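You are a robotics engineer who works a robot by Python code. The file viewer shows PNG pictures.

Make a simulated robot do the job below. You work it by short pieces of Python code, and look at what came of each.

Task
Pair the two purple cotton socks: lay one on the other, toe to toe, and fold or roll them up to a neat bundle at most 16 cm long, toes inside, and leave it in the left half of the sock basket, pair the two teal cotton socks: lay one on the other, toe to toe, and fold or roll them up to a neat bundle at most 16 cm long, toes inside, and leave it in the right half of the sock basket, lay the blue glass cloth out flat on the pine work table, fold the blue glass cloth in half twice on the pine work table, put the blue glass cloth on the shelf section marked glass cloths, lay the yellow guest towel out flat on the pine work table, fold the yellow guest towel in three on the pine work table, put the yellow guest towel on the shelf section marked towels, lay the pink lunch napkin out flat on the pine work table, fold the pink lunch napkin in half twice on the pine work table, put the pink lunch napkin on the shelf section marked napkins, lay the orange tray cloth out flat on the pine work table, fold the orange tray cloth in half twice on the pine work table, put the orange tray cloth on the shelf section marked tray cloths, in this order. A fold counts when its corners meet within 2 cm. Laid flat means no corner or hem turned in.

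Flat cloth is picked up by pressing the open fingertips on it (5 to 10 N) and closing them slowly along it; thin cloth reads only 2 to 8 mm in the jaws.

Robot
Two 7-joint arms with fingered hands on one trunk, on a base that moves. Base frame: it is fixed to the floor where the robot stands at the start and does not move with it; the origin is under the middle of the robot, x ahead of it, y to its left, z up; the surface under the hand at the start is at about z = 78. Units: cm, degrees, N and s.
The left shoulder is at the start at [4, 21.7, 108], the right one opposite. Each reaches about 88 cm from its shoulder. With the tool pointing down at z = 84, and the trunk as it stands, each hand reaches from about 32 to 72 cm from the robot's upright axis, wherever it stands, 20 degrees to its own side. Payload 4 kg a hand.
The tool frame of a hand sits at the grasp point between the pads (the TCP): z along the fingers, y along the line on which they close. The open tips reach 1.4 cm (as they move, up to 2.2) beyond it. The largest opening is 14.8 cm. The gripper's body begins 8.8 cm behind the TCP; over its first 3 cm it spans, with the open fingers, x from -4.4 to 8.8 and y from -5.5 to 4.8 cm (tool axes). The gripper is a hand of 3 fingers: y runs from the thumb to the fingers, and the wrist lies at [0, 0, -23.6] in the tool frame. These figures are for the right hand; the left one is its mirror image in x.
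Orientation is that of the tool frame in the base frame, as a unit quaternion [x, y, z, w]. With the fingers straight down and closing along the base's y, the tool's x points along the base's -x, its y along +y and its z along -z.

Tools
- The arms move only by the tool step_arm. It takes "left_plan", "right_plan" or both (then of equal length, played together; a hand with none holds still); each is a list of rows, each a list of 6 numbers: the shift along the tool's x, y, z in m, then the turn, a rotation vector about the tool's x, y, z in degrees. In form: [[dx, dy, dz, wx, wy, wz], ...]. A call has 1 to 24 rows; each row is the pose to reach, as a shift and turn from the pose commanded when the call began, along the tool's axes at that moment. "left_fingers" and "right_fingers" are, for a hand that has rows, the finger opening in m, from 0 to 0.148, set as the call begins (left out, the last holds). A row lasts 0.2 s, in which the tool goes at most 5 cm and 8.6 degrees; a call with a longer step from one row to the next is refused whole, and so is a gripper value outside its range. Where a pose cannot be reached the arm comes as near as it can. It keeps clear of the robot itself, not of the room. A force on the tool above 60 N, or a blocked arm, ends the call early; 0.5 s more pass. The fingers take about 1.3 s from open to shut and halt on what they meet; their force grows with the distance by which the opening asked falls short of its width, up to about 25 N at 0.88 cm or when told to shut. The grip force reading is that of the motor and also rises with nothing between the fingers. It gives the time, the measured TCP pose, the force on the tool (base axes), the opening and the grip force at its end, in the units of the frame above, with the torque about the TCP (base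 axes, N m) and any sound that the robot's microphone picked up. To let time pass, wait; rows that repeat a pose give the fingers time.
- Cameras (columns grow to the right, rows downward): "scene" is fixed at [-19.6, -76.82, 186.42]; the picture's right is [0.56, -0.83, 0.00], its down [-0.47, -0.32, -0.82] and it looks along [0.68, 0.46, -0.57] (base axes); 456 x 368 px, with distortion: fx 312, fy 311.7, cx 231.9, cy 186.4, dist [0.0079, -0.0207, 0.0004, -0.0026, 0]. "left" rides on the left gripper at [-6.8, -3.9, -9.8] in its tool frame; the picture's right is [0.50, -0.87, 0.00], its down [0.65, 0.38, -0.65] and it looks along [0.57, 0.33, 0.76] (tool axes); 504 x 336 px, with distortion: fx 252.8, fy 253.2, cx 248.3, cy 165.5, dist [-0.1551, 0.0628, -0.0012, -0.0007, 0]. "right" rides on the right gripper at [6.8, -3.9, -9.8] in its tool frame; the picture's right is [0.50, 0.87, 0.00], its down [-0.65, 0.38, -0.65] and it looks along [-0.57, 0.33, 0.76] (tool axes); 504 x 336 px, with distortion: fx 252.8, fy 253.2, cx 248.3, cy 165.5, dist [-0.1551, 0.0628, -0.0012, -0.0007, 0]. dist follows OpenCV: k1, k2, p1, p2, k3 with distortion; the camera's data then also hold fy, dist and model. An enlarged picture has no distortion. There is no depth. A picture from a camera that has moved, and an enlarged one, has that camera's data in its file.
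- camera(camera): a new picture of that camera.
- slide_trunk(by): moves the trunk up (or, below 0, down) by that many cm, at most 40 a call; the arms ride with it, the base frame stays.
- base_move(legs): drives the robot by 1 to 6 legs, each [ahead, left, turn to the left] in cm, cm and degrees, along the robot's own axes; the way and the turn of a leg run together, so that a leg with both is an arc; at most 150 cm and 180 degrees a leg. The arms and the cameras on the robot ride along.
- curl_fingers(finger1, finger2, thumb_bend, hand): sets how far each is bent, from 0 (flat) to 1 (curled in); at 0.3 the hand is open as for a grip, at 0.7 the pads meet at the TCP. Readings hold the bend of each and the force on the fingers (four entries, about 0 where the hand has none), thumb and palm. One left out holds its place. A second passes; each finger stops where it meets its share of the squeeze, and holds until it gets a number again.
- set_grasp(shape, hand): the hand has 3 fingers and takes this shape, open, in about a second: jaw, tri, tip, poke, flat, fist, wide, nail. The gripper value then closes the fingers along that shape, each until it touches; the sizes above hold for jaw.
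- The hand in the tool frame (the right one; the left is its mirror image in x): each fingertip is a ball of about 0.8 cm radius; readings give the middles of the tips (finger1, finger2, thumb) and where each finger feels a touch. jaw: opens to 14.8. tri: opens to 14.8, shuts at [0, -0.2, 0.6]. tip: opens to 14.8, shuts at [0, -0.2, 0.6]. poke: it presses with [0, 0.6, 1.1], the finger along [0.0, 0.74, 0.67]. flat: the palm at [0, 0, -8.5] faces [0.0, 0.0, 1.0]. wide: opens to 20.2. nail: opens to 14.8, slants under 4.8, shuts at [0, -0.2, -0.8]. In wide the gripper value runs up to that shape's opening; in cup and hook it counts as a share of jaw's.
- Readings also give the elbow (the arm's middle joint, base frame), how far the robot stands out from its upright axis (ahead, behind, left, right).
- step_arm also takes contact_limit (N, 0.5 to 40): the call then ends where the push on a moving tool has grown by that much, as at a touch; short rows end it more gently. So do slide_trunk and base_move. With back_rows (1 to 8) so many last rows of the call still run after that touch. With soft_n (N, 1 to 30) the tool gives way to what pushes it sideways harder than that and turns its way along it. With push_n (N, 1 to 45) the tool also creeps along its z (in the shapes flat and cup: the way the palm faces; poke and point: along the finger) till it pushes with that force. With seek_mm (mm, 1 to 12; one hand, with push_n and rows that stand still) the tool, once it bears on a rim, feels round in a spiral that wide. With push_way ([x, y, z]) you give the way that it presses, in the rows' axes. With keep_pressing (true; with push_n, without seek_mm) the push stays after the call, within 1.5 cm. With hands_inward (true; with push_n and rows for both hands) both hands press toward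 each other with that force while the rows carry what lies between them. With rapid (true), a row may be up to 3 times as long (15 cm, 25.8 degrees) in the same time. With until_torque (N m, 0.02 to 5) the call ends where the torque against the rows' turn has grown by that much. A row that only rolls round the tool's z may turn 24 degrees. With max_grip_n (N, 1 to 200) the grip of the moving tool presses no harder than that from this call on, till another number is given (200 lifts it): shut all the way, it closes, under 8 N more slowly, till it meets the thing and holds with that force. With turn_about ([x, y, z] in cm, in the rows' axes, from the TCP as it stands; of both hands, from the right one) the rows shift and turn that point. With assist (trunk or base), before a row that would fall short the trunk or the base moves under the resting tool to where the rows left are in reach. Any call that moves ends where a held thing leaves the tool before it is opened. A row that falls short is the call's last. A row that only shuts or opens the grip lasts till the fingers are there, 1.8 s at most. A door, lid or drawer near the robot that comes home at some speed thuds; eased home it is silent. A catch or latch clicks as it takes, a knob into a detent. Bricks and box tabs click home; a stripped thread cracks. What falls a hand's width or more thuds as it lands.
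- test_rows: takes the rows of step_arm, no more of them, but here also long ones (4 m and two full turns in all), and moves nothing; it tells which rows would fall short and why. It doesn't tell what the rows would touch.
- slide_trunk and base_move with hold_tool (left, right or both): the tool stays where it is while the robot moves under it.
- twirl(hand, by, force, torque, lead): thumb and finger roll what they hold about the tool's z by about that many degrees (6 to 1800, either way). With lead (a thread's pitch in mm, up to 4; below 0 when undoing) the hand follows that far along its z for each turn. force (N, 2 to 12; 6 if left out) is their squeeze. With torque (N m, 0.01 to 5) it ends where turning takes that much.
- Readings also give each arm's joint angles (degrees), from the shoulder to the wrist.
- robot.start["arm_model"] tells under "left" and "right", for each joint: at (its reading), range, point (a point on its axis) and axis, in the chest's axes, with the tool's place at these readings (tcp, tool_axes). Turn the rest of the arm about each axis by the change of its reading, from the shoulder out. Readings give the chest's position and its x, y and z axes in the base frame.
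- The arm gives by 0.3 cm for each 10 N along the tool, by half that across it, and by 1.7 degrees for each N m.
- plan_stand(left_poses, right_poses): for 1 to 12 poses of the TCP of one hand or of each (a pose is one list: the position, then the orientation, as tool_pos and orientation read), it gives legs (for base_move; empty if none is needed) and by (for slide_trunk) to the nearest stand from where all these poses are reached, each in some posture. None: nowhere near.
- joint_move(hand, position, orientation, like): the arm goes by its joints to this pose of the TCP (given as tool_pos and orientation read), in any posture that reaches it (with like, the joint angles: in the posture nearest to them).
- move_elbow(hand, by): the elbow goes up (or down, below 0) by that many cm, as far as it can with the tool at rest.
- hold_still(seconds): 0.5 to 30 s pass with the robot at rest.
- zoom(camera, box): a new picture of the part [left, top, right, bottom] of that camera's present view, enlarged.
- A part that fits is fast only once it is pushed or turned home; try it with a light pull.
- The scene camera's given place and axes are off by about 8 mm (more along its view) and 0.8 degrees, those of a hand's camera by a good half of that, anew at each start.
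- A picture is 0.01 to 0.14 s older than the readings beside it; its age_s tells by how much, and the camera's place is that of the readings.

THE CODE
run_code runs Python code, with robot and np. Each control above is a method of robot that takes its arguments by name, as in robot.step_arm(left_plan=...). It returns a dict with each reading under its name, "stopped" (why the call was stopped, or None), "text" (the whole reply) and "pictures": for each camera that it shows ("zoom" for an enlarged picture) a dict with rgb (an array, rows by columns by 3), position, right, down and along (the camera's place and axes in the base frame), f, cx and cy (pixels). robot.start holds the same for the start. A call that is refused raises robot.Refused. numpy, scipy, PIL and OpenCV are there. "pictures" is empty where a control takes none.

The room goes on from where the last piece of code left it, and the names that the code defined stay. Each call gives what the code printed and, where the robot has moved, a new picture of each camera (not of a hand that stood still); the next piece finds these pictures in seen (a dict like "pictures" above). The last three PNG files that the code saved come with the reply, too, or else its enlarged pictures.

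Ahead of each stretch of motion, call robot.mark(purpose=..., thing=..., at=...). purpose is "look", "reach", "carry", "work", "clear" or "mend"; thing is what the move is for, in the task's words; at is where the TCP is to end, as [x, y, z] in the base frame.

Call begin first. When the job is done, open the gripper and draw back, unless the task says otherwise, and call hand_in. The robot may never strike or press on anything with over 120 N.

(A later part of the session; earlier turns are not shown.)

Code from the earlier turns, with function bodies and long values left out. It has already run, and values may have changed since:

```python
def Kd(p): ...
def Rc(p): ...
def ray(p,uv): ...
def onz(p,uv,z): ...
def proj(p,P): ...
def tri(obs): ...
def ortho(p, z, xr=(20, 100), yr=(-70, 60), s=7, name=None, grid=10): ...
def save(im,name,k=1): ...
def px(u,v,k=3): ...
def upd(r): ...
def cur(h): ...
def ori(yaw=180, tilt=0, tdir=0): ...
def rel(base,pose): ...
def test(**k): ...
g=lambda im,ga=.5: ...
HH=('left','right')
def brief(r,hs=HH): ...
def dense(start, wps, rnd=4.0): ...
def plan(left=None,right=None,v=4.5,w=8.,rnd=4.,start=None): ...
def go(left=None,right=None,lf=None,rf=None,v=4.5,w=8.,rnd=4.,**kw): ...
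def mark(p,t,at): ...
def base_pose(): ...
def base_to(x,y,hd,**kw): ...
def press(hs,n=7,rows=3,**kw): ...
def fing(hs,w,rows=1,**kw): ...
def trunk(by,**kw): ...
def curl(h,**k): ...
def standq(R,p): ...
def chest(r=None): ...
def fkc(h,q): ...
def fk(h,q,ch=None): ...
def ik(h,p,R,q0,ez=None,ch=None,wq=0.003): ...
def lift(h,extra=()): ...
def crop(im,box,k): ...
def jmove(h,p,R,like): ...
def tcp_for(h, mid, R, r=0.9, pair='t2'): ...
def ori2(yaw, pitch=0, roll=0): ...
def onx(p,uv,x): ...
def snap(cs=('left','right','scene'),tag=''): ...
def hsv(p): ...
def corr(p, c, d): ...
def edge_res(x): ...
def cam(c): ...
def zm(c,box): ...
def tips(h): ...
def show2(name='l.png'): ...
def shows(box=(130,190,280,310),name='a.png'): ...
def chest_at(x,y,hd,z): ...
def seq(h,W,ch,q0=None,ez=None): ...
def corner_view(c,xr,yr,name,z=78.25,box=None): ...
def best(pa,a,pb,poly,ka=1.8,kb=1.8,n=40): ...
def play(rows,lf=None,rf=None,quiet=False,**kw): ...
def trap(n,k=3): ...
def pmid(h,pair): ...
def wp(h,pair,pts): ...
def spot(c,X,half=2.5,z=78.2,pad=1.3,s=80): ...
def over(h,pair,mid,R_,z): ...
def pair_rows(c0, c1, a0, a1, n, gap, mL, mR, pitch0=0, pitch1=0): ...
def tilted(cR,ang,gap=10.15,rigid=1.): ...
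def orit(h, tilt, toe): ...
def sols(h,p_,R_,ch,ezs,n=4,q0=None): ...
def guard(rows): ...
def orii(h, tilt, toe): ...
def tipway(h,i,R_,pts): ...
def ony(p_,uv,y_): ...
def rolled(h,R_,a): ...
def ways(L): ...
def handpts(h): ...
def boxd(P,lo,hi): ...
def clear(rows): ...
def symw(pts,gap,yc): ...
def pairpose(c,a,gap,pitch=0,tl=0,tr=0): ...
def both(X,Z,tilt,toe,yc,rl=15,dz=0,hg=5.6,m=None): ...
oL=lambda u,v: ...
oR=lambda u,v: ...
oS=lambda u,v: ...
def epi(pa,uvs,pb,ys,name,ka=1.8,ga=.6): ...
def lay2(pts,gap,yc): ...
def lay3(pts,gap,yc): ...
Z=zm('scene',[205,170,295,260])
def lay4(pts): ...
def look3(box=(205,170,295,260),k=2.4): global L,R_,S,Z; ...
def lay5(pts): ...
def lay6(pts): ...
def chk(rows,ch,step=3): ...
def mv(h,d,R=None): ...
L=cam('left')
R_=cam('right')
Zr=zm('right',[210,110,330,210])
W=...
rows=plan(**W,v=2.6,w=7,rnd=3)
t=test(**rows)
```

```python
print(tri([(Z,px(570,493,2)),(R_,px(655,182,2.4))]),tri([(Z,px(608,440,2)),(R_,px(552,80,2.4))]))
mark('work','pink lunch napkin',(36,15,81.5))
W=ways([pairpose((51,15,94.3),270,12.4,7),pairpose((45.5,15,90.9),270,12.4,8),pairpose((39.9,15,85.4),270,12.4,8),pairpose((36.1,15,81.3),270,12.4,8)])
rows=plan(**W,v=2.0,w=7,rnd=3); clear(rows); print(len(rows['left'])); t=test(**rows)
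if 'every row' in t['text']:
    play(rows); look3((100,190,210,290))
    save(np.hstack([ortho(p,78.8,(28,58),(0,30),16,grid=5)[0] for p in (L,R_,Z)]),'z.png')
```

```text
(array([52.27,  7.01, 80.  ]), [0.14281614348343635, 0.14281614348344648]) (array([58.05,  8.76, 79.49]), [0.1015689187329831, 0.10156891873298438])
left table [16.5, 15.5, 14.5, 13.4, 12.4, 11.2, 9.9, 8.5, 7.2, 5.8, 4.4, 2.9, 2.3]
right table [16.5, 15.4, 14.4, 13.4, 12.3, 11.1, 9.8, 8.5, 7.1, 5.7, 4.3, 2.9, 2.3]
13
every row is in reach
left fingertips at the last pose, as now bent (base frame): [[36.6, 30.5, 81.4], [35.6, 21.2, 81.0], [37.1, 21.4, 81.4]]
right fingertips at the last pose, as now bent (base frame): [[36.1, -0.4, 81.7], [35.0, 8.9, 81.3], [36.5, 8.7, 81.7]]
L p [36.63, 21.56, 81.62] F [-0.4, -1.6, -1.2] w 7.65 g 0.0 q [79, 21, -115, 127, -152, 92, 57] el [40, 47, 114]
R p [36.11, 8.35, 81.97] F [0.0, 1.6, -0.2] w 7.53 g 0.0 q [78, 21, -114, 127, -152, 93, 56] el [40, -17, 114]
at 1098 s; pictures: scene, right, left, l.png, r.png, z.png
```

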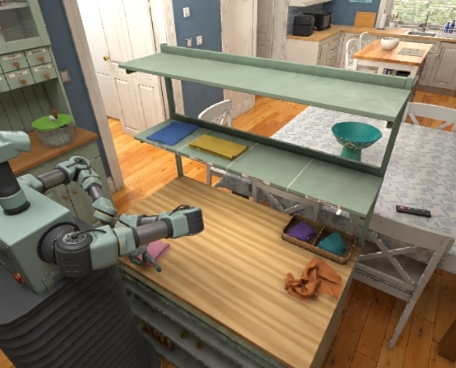

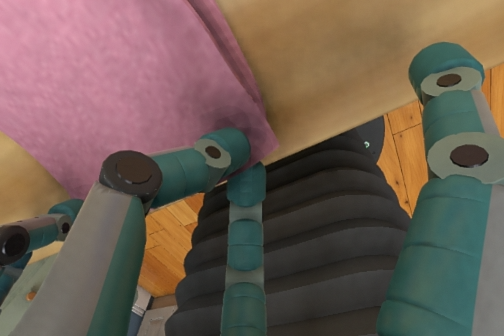

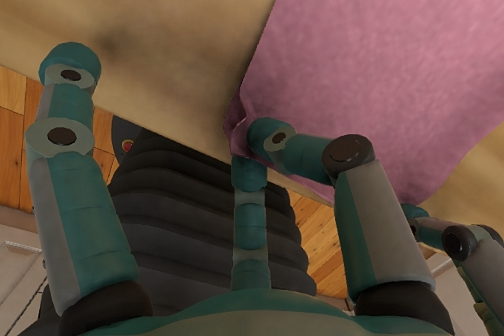

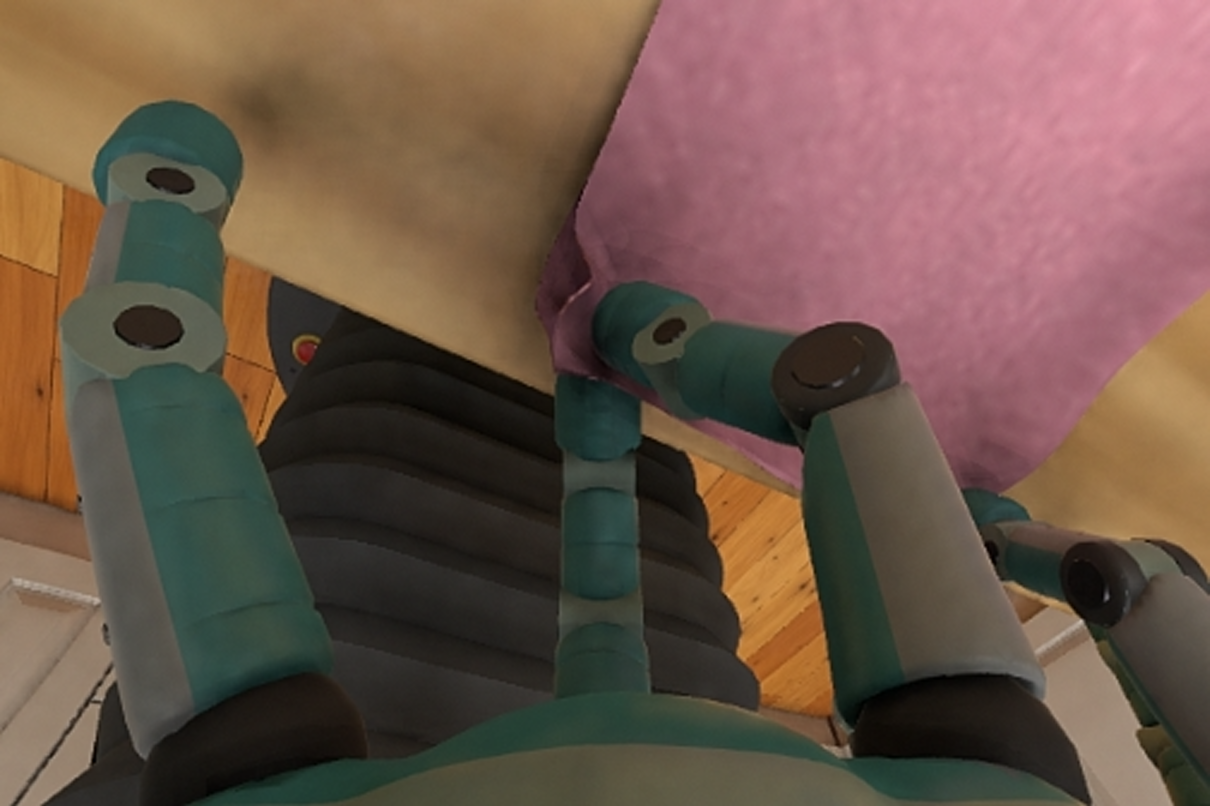

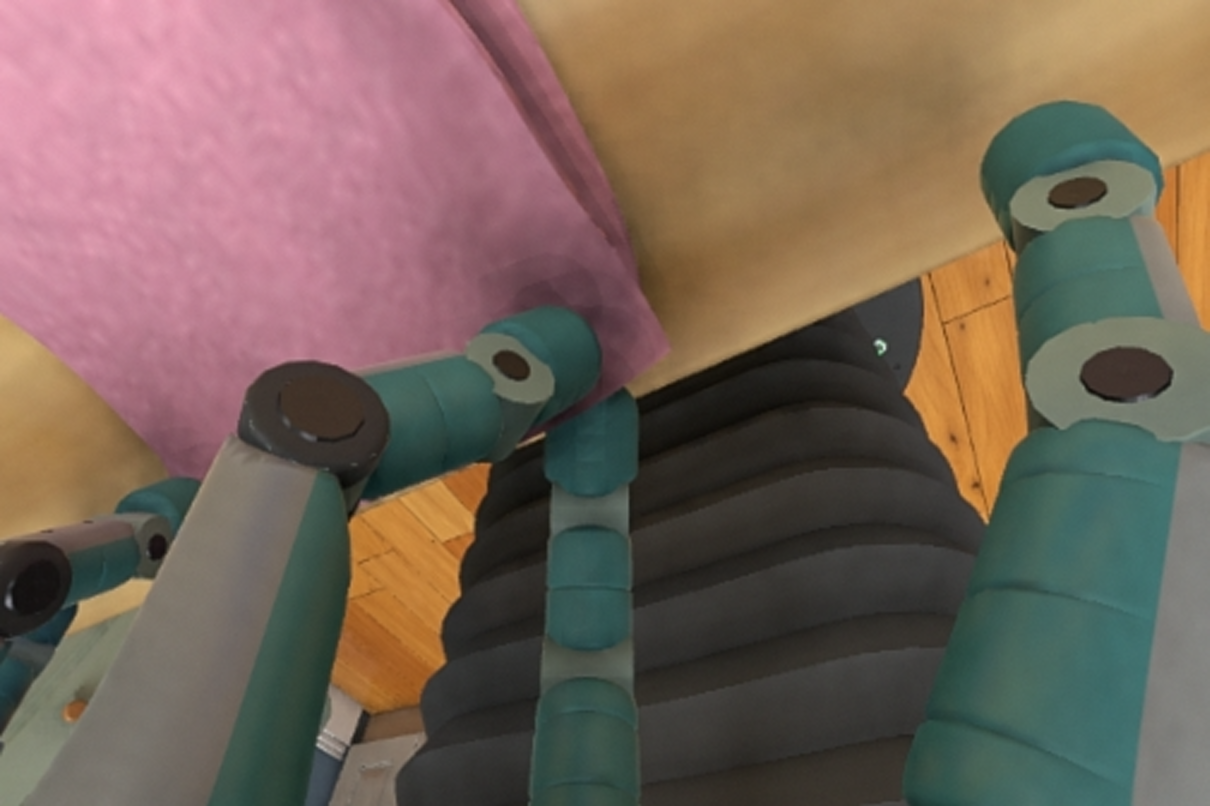

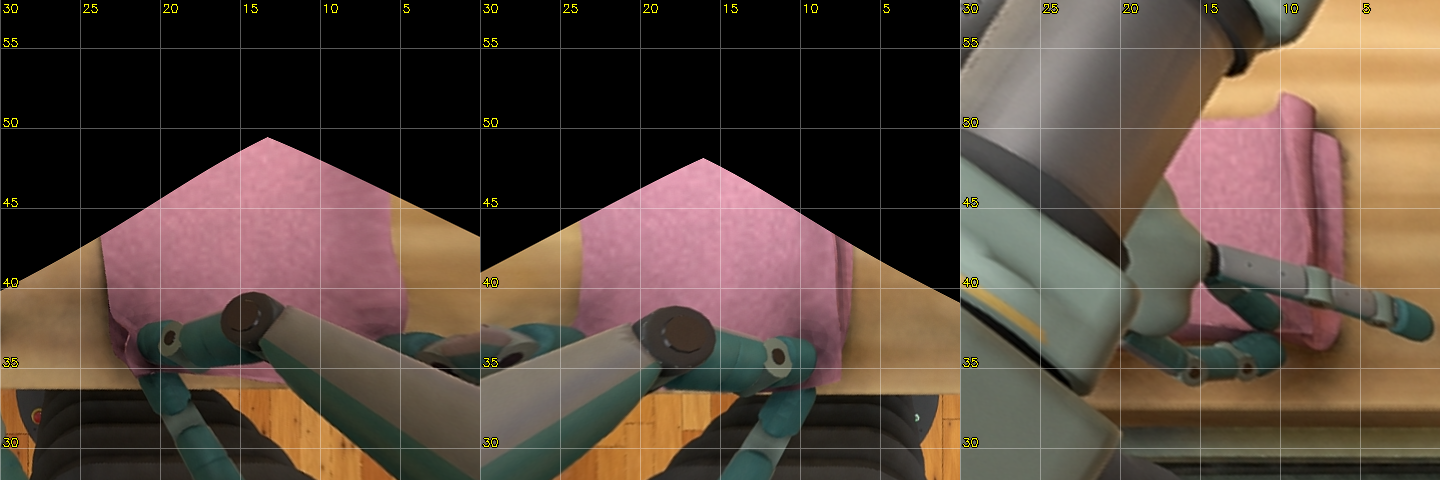

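```python
Zs=zm('scene',[135,230,180,275]); save(Zs['rgb'],'z.png',2)
```

```text
at 1098 s; pictures: z.png
```

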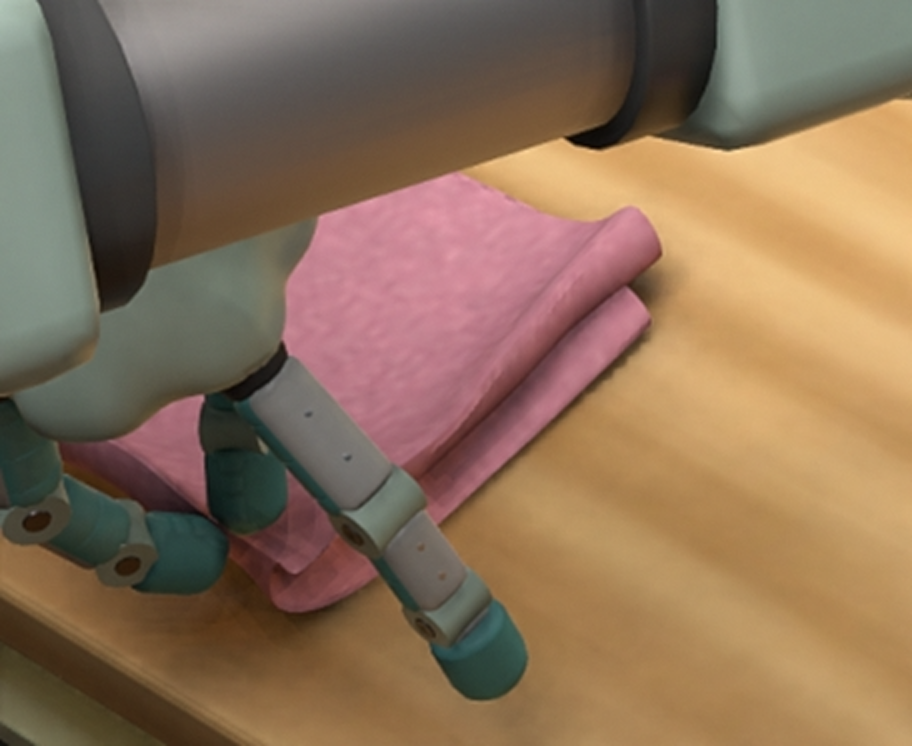

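```python
mark('clear','pink lunch napkin',(44,15,89))
curl('left',finger2=.575); curl('right',finger2=.575)
rows=plan(left=[mv('left',(0.3,0,3)),(np.array([46,23,90.]),ori(150))],right=[mv('right',(0.3,0,3)),(np.array([46,7,90.]),ori(210))],v=3,w=8,rnd=2.5)
t=test(**rows); r=play(rows)
look3((115,215,185,285))
save(np.hstack([ortho(p,78.8,(28,58),(0,30),16,grid=5)[0] for p in (L,R_,Z)]),'o.png'); save(Z['rgb'],'z.png',2)
```

```text
left bend [0.25, 0.58, 0.74] tips [[-7.6, 4.4, 0.26], [2.52, 1.54, 0.68], [-0.03, -0.06, 0.26]] w 7.36 g 0.0 ff [0.0, 0.0, 0.1, 0.1, 0.1, 0.1] F [-0.5, -0.1, -0.2] None
right bend [0.25, 0.58, 0.74] tips [[7.63, 4.4, 0.3], [-2.6, 1.53, 0.63], [0.01, -0.12, 0.25]] w 7.31 g 0.1 ff [0.0, 0.0, 0.1, 0.0, 0.1, 0.0] F [-0.2, -0.5, 0.8] None
every row is in reach
left fingertips at the last pose, as now bent (base frame): [[45.8, 31.7, 89.8], [43.1, 21.4, 89.4], [45.9, 22.9, 89.9]]
right fingertips at the last pose, as now bent (base frame): [[45.9, -1.7, 89.8], [43.3, 8.6, 89.5], [46.0, 7.1, 89.9]]
L p [45.9, 23.07, 90.14] F [0.7, -0.6, 0.2] w 7.36 g 0.1 q [90, 25, -105, 110, -123, 90, 29] el [41, 50, 121]
R p [45.95, 7.03, 90.1] F [0.0, -0.3, 0.8] w 7.31 g 0.1 q [89, 25, -104, 111, -124, 91, 29] el [40, -20, 121]
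at 1102 s; pictures: scene, right, left, r.png, o.png, z.png
```

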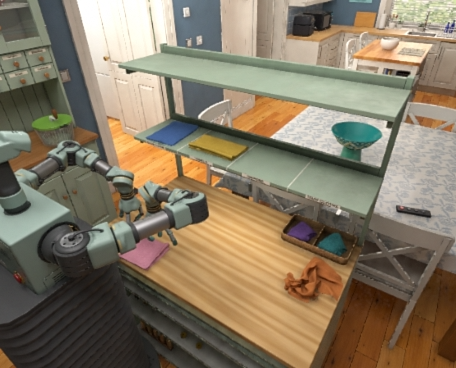

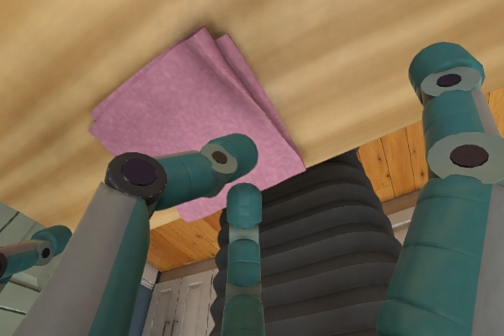

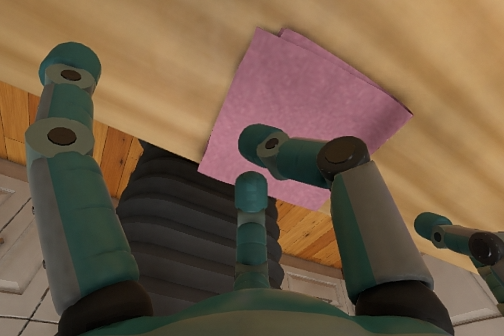

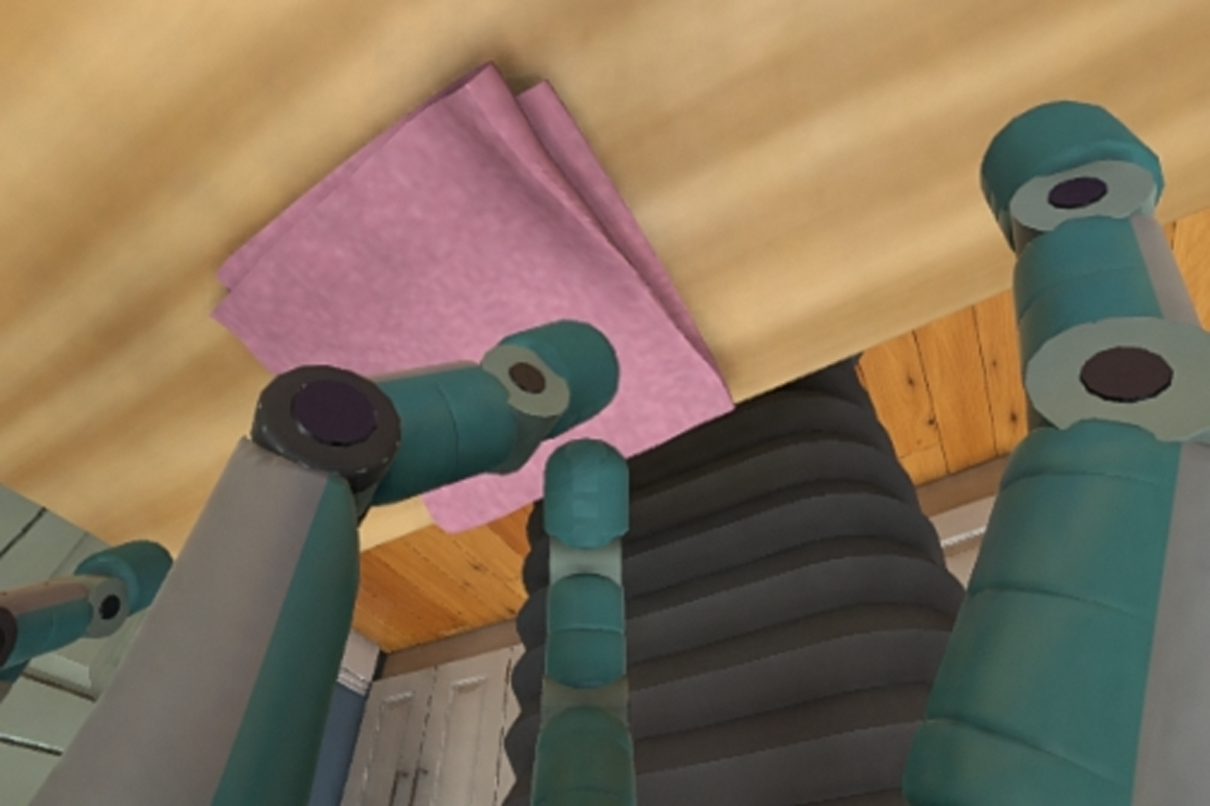

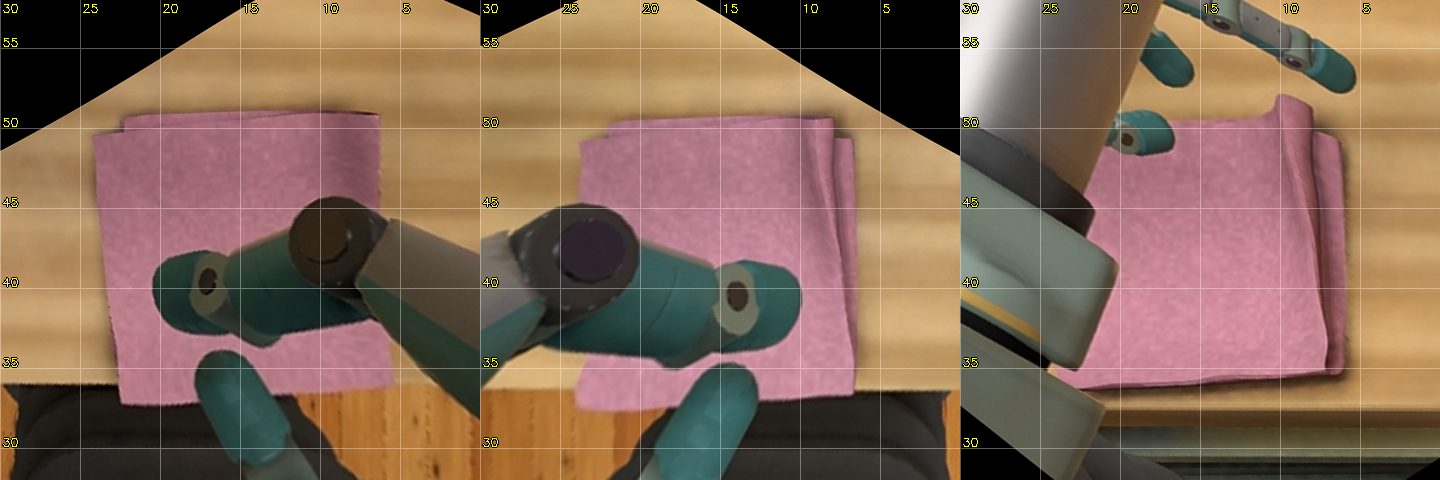

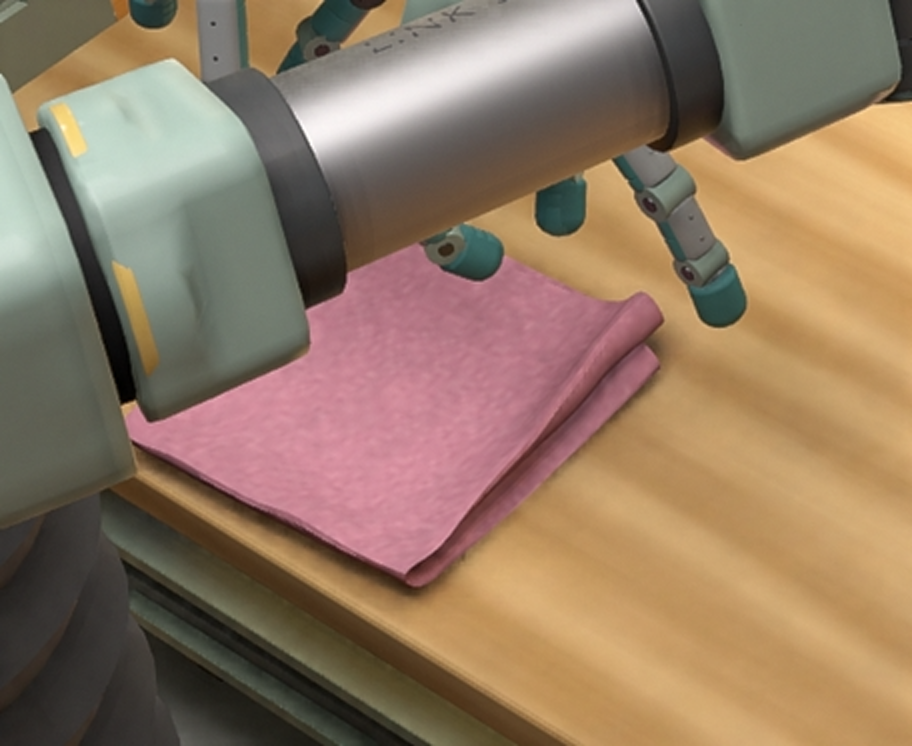

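```python
print(tri([(Z,px(645,295,2)),(R_,px(480,70,2.4))]), tri([(Z,px(660,320,2)),(R_,px(492,63,2.4))]), tri([(Z,px(659,366,2)),(R_,px(547,81,2.4))]))
Zl=zm('left',[230,10,430,143]); save(Zl['rgb'],'l.png',2.4)
Zr=zm('right',[170,10,260,70]); save(Zr['rgb'],'r.png',2)
print(tri([(L,(258,27.5)),(R_,px(211,316,2.4))]),tri([(L,(285.5,29)),(R_,px(216,272,2.4))]))
```

```text
(array([50.69,  7.95, 80.89]), [0.15562401685620558, 0.15562401685619318]) (array([50.71,  7.66, 79.52]), [0.08278460100682263, 0.08278460100681413]) (array([49.29,  6.64, 78.46]), [0.11967933423747941, 0.11967933423747835])
(array([49.22, 24.06, 78.49]), [0.22948339139260107, 0.22948339139259882]) (array([50.38, 22.09, 78.52]), [0.10779782269692481, 0.10779782269693929])
at 1102 s; pictures: l.png, r.png
```

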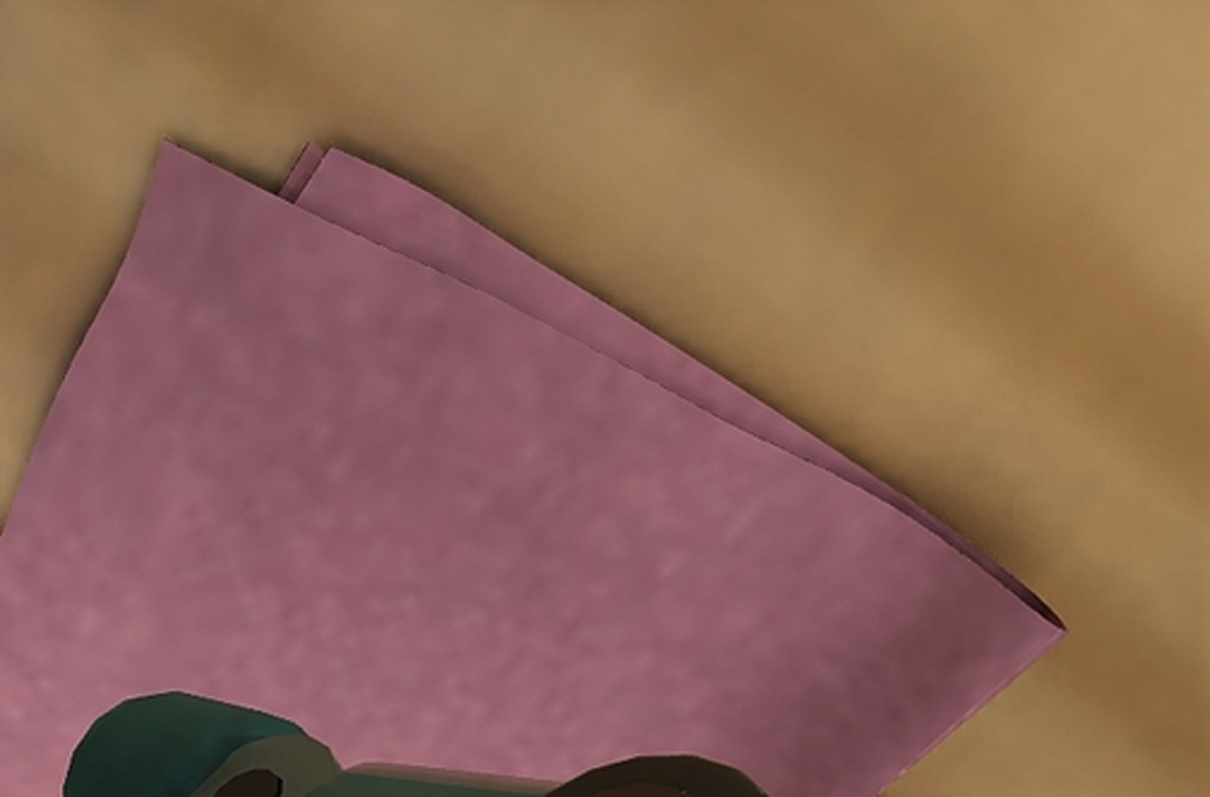

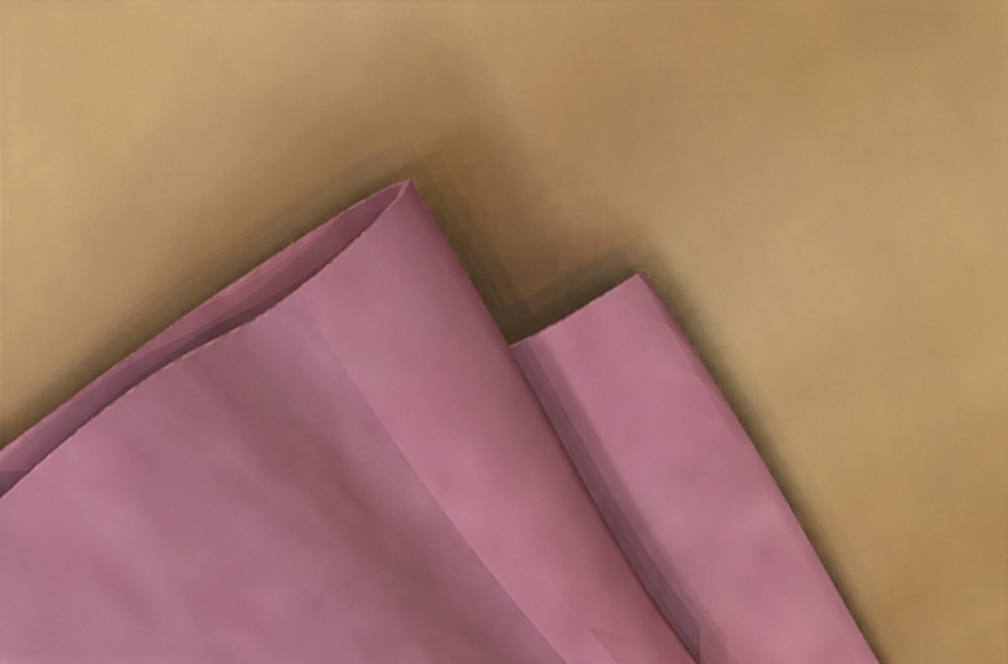

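```python
R0=ori(210)
mark('work','pink lunch napkin',(52,5.8,80.3))
play(plan(right=tipway('right',1,R0,[(49.0,10.2,84),(49.2,9.8,82.2)]),v=2.5,rnd=1))
rows={'right':tipway('right',1,R0,[(49.25,9.5,81.5),(49.3,8.9,81.0),(49.4,8.2,80.5),(49.45,7.7,80.0),(49.5,7.3,79.7),(49.5,7.3,79.7)])}
r=play(rows); print(tips('right').round(1))
Zl=zm('left',[230,10,430,143]); save(Zl['rgb'],'l.png',2.4)
Z=zm('scene',(115,215,185,285)); save(Z['rgb'],'z.png',2)
```

```text
R p [51.98, 8.06, 82.95] F [-0.2, 0.4, -1.3] w 7.31 g 0.1 q [82, 19, -106, 90, -123, 85, 19] el [41, -16, 116]
R p [52.39, 6.07, 80.45] F [-1.0, 0.2, 1.4] w 7.31 g 0.0 q [79, 22, -107, 88, -124, 82, 17] el [40, -17, 115]
[[52.4 -2.7 80.1]
 [49.6  7.6 79.7]
 [52.5  6.1 80.2]]
at 1105 s; pictures: scene, right, l.png, z.png
```

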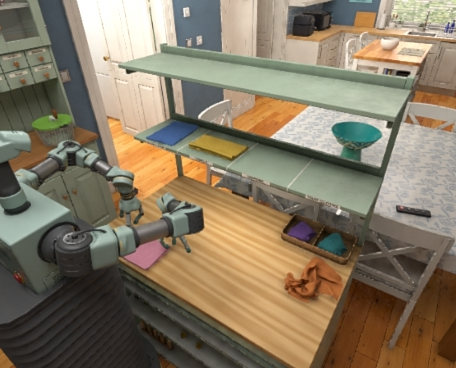

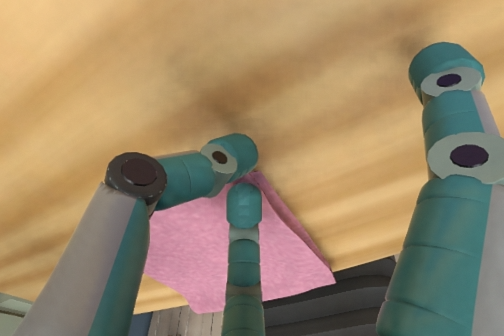

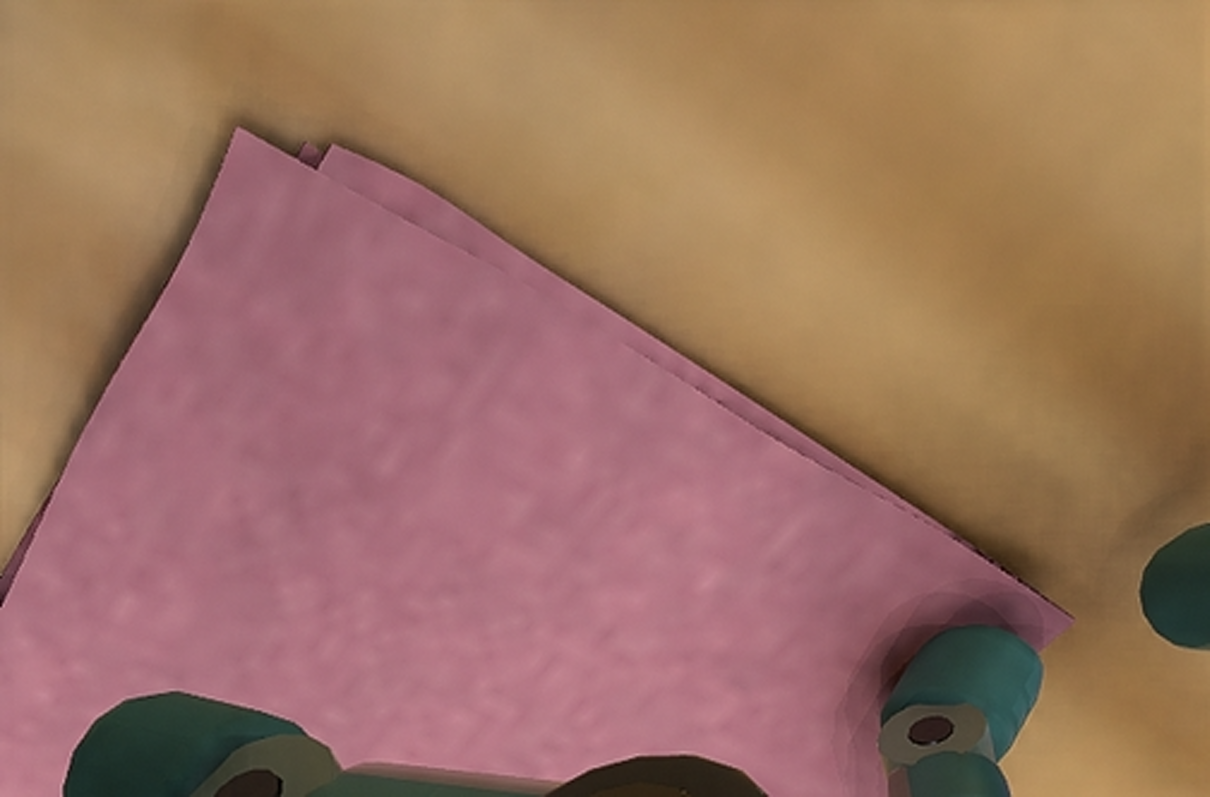

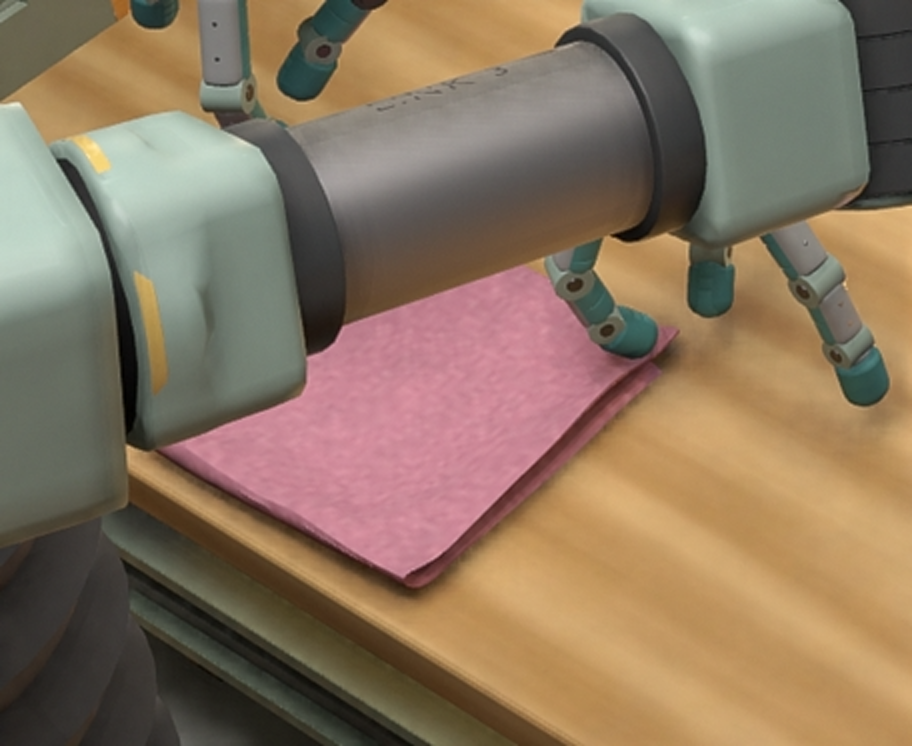

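```python
mark('clear','pink lunch napkin',(48,7,87))
play(plan(right=[mv('right',(0,0,2)),mv('right',(-3,1.5,7))],v=2.5,rnd=1.5))
Zl=zm('left',[230,10,430,143]); save(Zl['rgb'],'l.png',2.4)
Z=zm('scene',(115,215,185,285)); save(Z['rgb'],'z.png',2); R_=cam('right'); save(R_['rgb'],'r.png',2.4)
```

```text
R p [49.05, 7.6, 87.38] F [-0.1, 0.2, -0.6] w 7.31 g 0.1 q [86, 23, -105, 101, -123, 88, 23] el [41, -18, 119]
at 1107 s; pictures: scene, right, l.png, z.png, r.png
```

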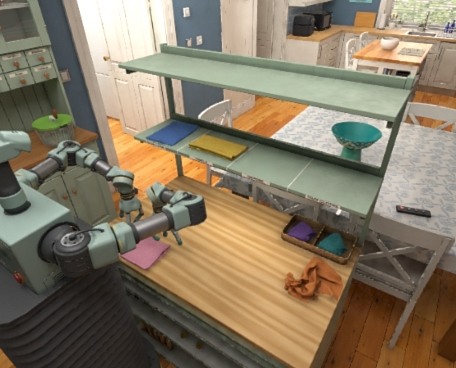

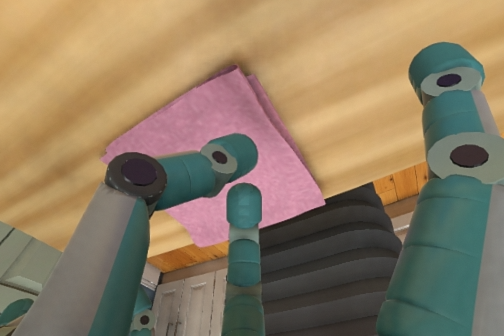

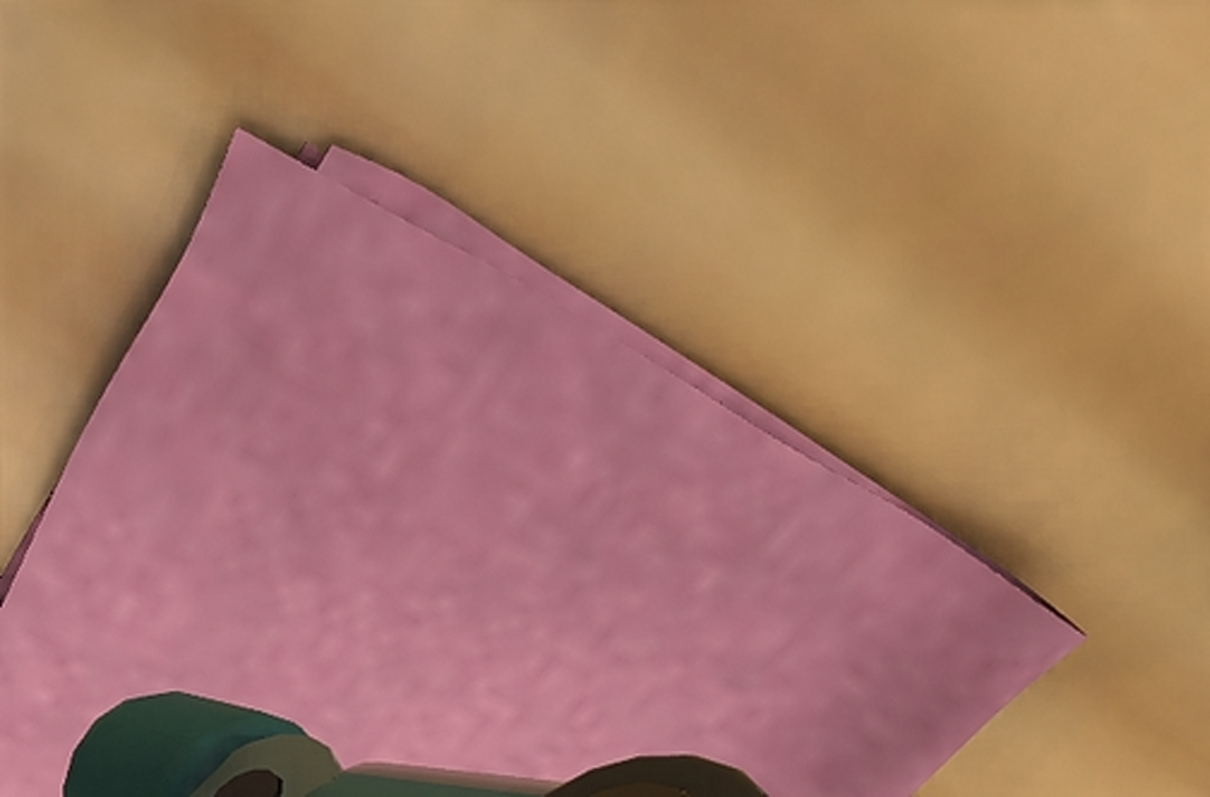

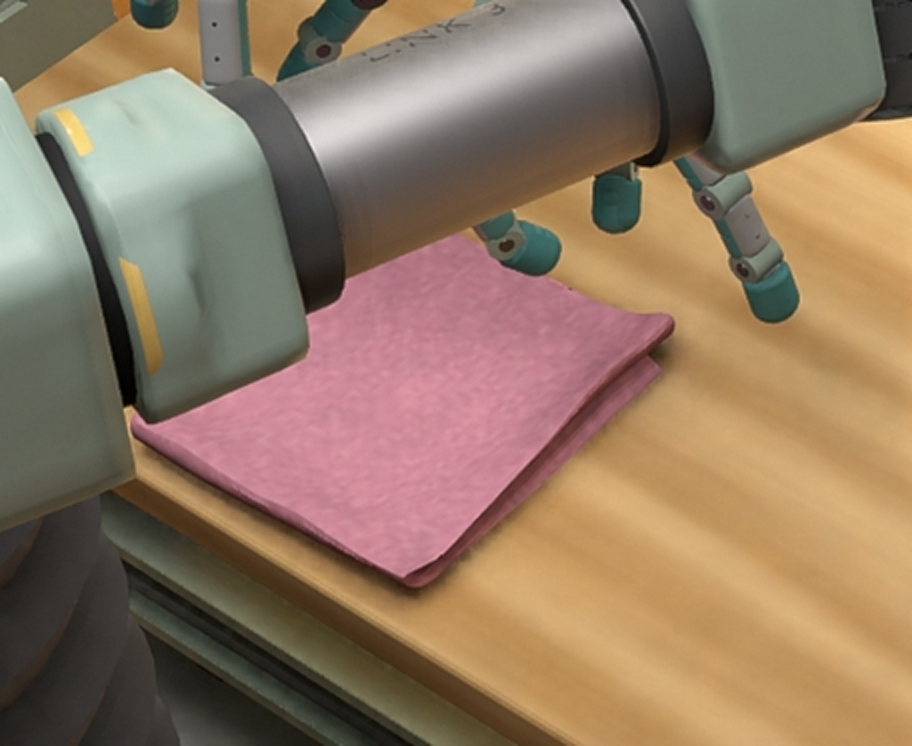

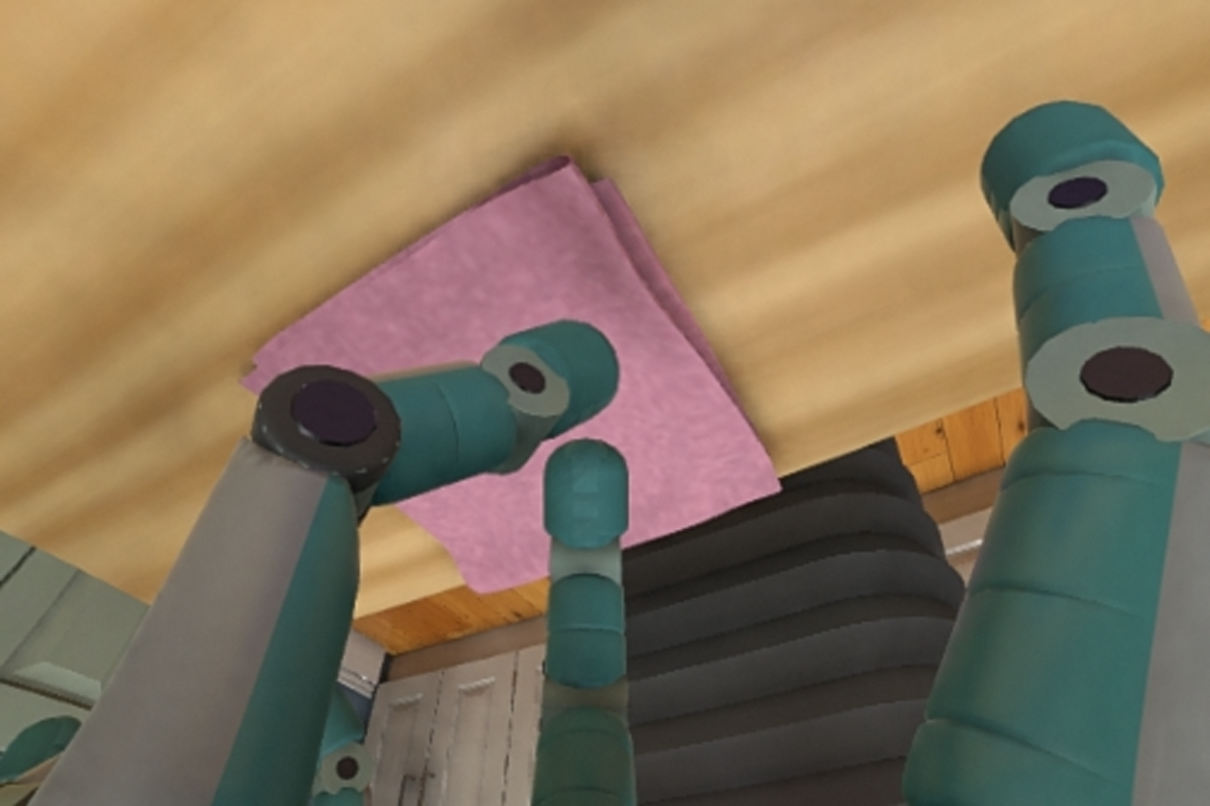

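```python
L=cam('left')
print(onz(Zl,[px(238,128,2.4),px(332,146,2.4),px(308,142,2.4)],78.55).round(2))
print('top end',tri([(Z,px(673,322,2)),(R_,px(568,156,2.4)),(Zl,px(1086,635,2.4))]))
print('bot end',tri([(Z,px(661,371,2)),(R_,px(610,179,2.4))]))
print('near right',tri([(Z,px(405,575,2)),(R_,px(781,489,2.4))]))
print('near left',tri([(L,(198,171.5)),(R_,px(478,594,2.4))]))
Zs=zm('scene',[135,255,160,280]); save(Zs['rgb'],'z.png',2); save(L['rgb'],'l.png',2.4)
```

```text
[[50.01 23.21 78.55]
 [50.49 21.91 78.55]
 [50.36 22.24 78.55]]
top end (array([50.92,  6.86, 79.86]), [0.14972621470765915, 0.14691299628709695, 0.1369726358818321])
bot end (array([49.3 ,  6.5 , 78.23]), [0.07527411871791768, 0.0752741187179131])
near right (array([34.32,  6.33, 79.81]), [0.028774069712510203, 0.028774069712492])
near left (array([34.39, 22.45, 80.36]), [0.2194468990040575, 0.2194468990040644])
at 1107 s; pictures: z.png, l.png
```

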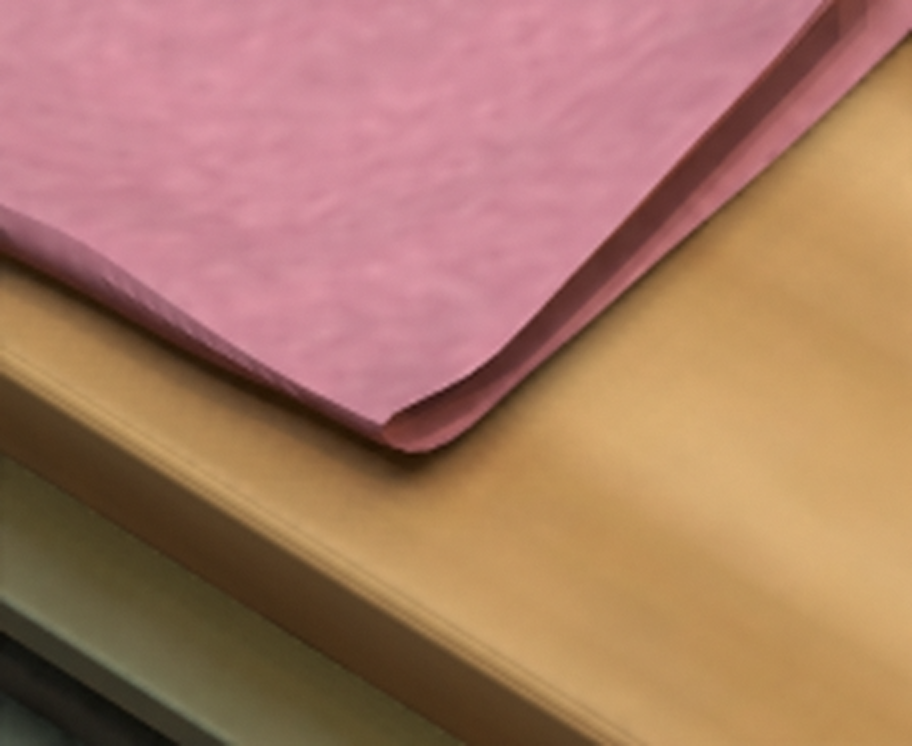

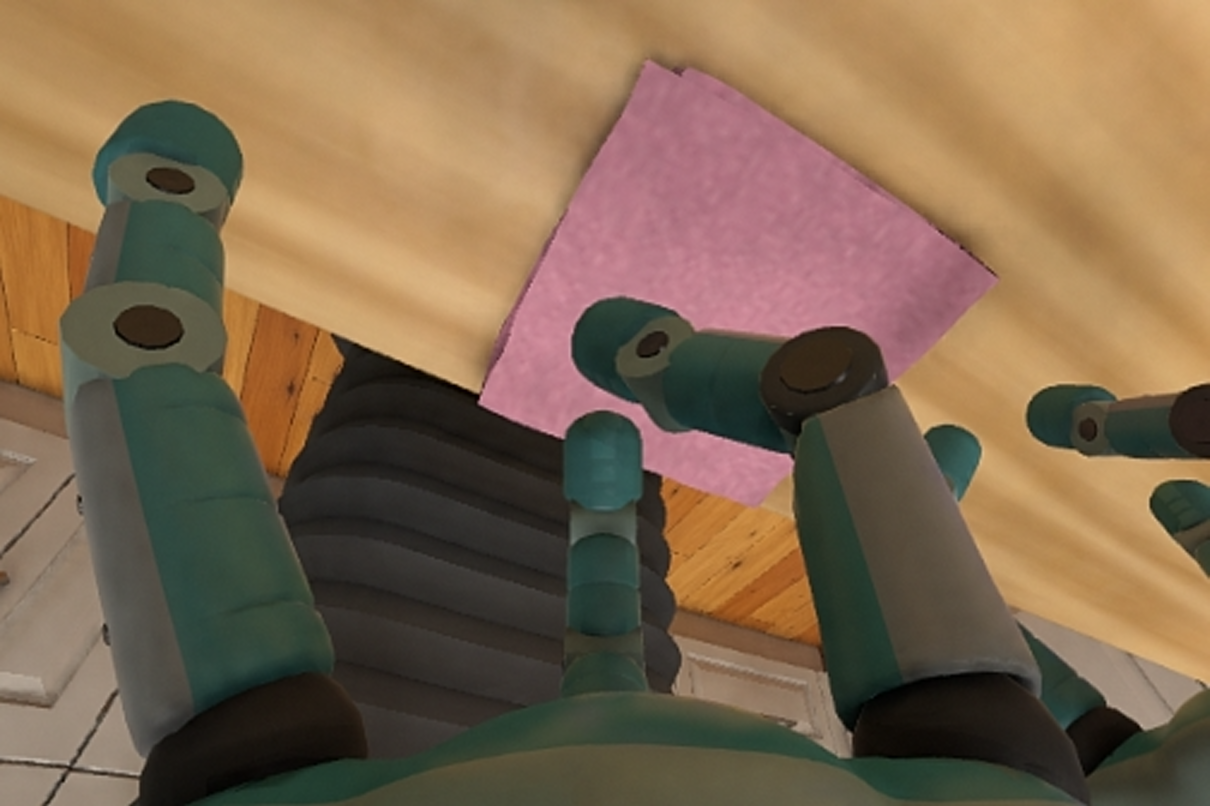

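```python
mark('reach','pink lunch napkin',(44.7,14,80))
go(left=[(np.array([42,30,92.]),ori(150))],right=[(np.array([45,13.5,84.]),ori(210)),(np.array([44.7,14,80.7]),ori(210))],rf=8.2,v=2,rnd=2)
print(tips('right').round(1))
r=press('right',3,4); print(tips('right').round(1))
```

```text
L p [42.02, 29.86, 91.94] F [0.6, -0.3, 0.3] w 7.36 g 0.2 q [93, 37, -107, 124, -124, 91, 30] el [37, 57, 123]
R p [44.86, 13.86, 80.7] F [0.3, -0.3, 0.0] w 8.19 g 0.2 q [78, 14, -107, 99, -131, 86, 35] el [41, -12, 114]
[[44.9  8.9 80.1]
 [40.7 16.2 80.1]
 [49.1 16.3 80.1]]
R p [45.0, 13.91, 80.29] F [0.3, -0.5, -0.3] w 8.19 g 0.1 q [78, 13, -108, 98, -131, 86, 34] el [41, -12, 113]
[[45.   9.  79.7]
 [40.8 16.3 79.7]
 [49.2 16.4 79.7]]
at 1111 s; pictures: scene, right, left
```

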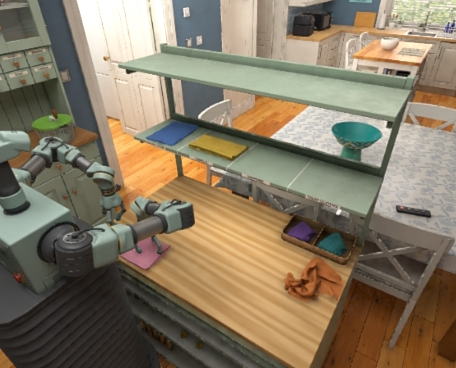

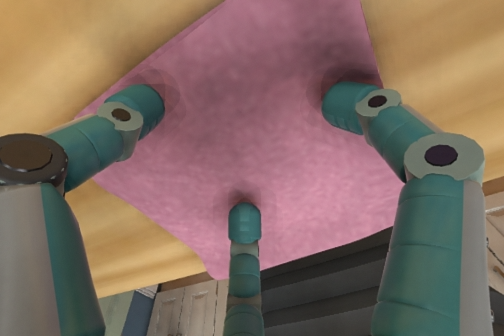

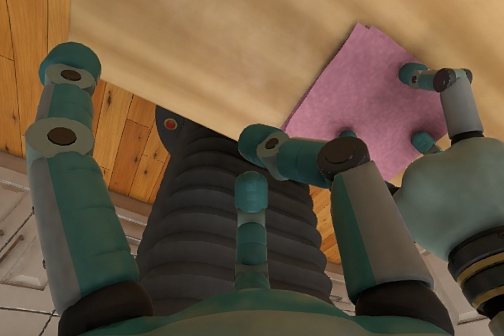

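```python
r=press('right',3.5,5); print(tips('right').round(1))
if r['right_wrist_force'][2]>1.8:
    mark('work','pink lunch napkin',(39.9,14,79.8))
    p0,R0=cur('right')
    play({'right':[(p0+[-5.0*k,0,0],R0) for k in trap(7,2)]},push_n=3)
look3((110,220,180,290))
save(np.hstack([ortho(p,78.8,(24,54),(0,30),16,grid=5)[0] for p in (L,R_,Z)]),'r.png')
```

```text
R p [44.9, 13.82, 79.64] F [-1.3, -1.1, 3.4] w 8.21 g 0.1 q [77, 13, -108, 98, -131, 85, 34] el [41, -12, 113]
[[44.9  8.9 79. ]
 [40.7 16.2 79.1]
 [49.1 16.3 79. ]]
R p [39.9, 13.89, 79.65] F [1.9, 0.8, 2.7] w 8.17 g 0.1 q [76, 14, -109, 108, -137, 88, 44] el [41, -13, 113]
at 1115 s; pictures: scene, right, z.png, l.png, r.png
```

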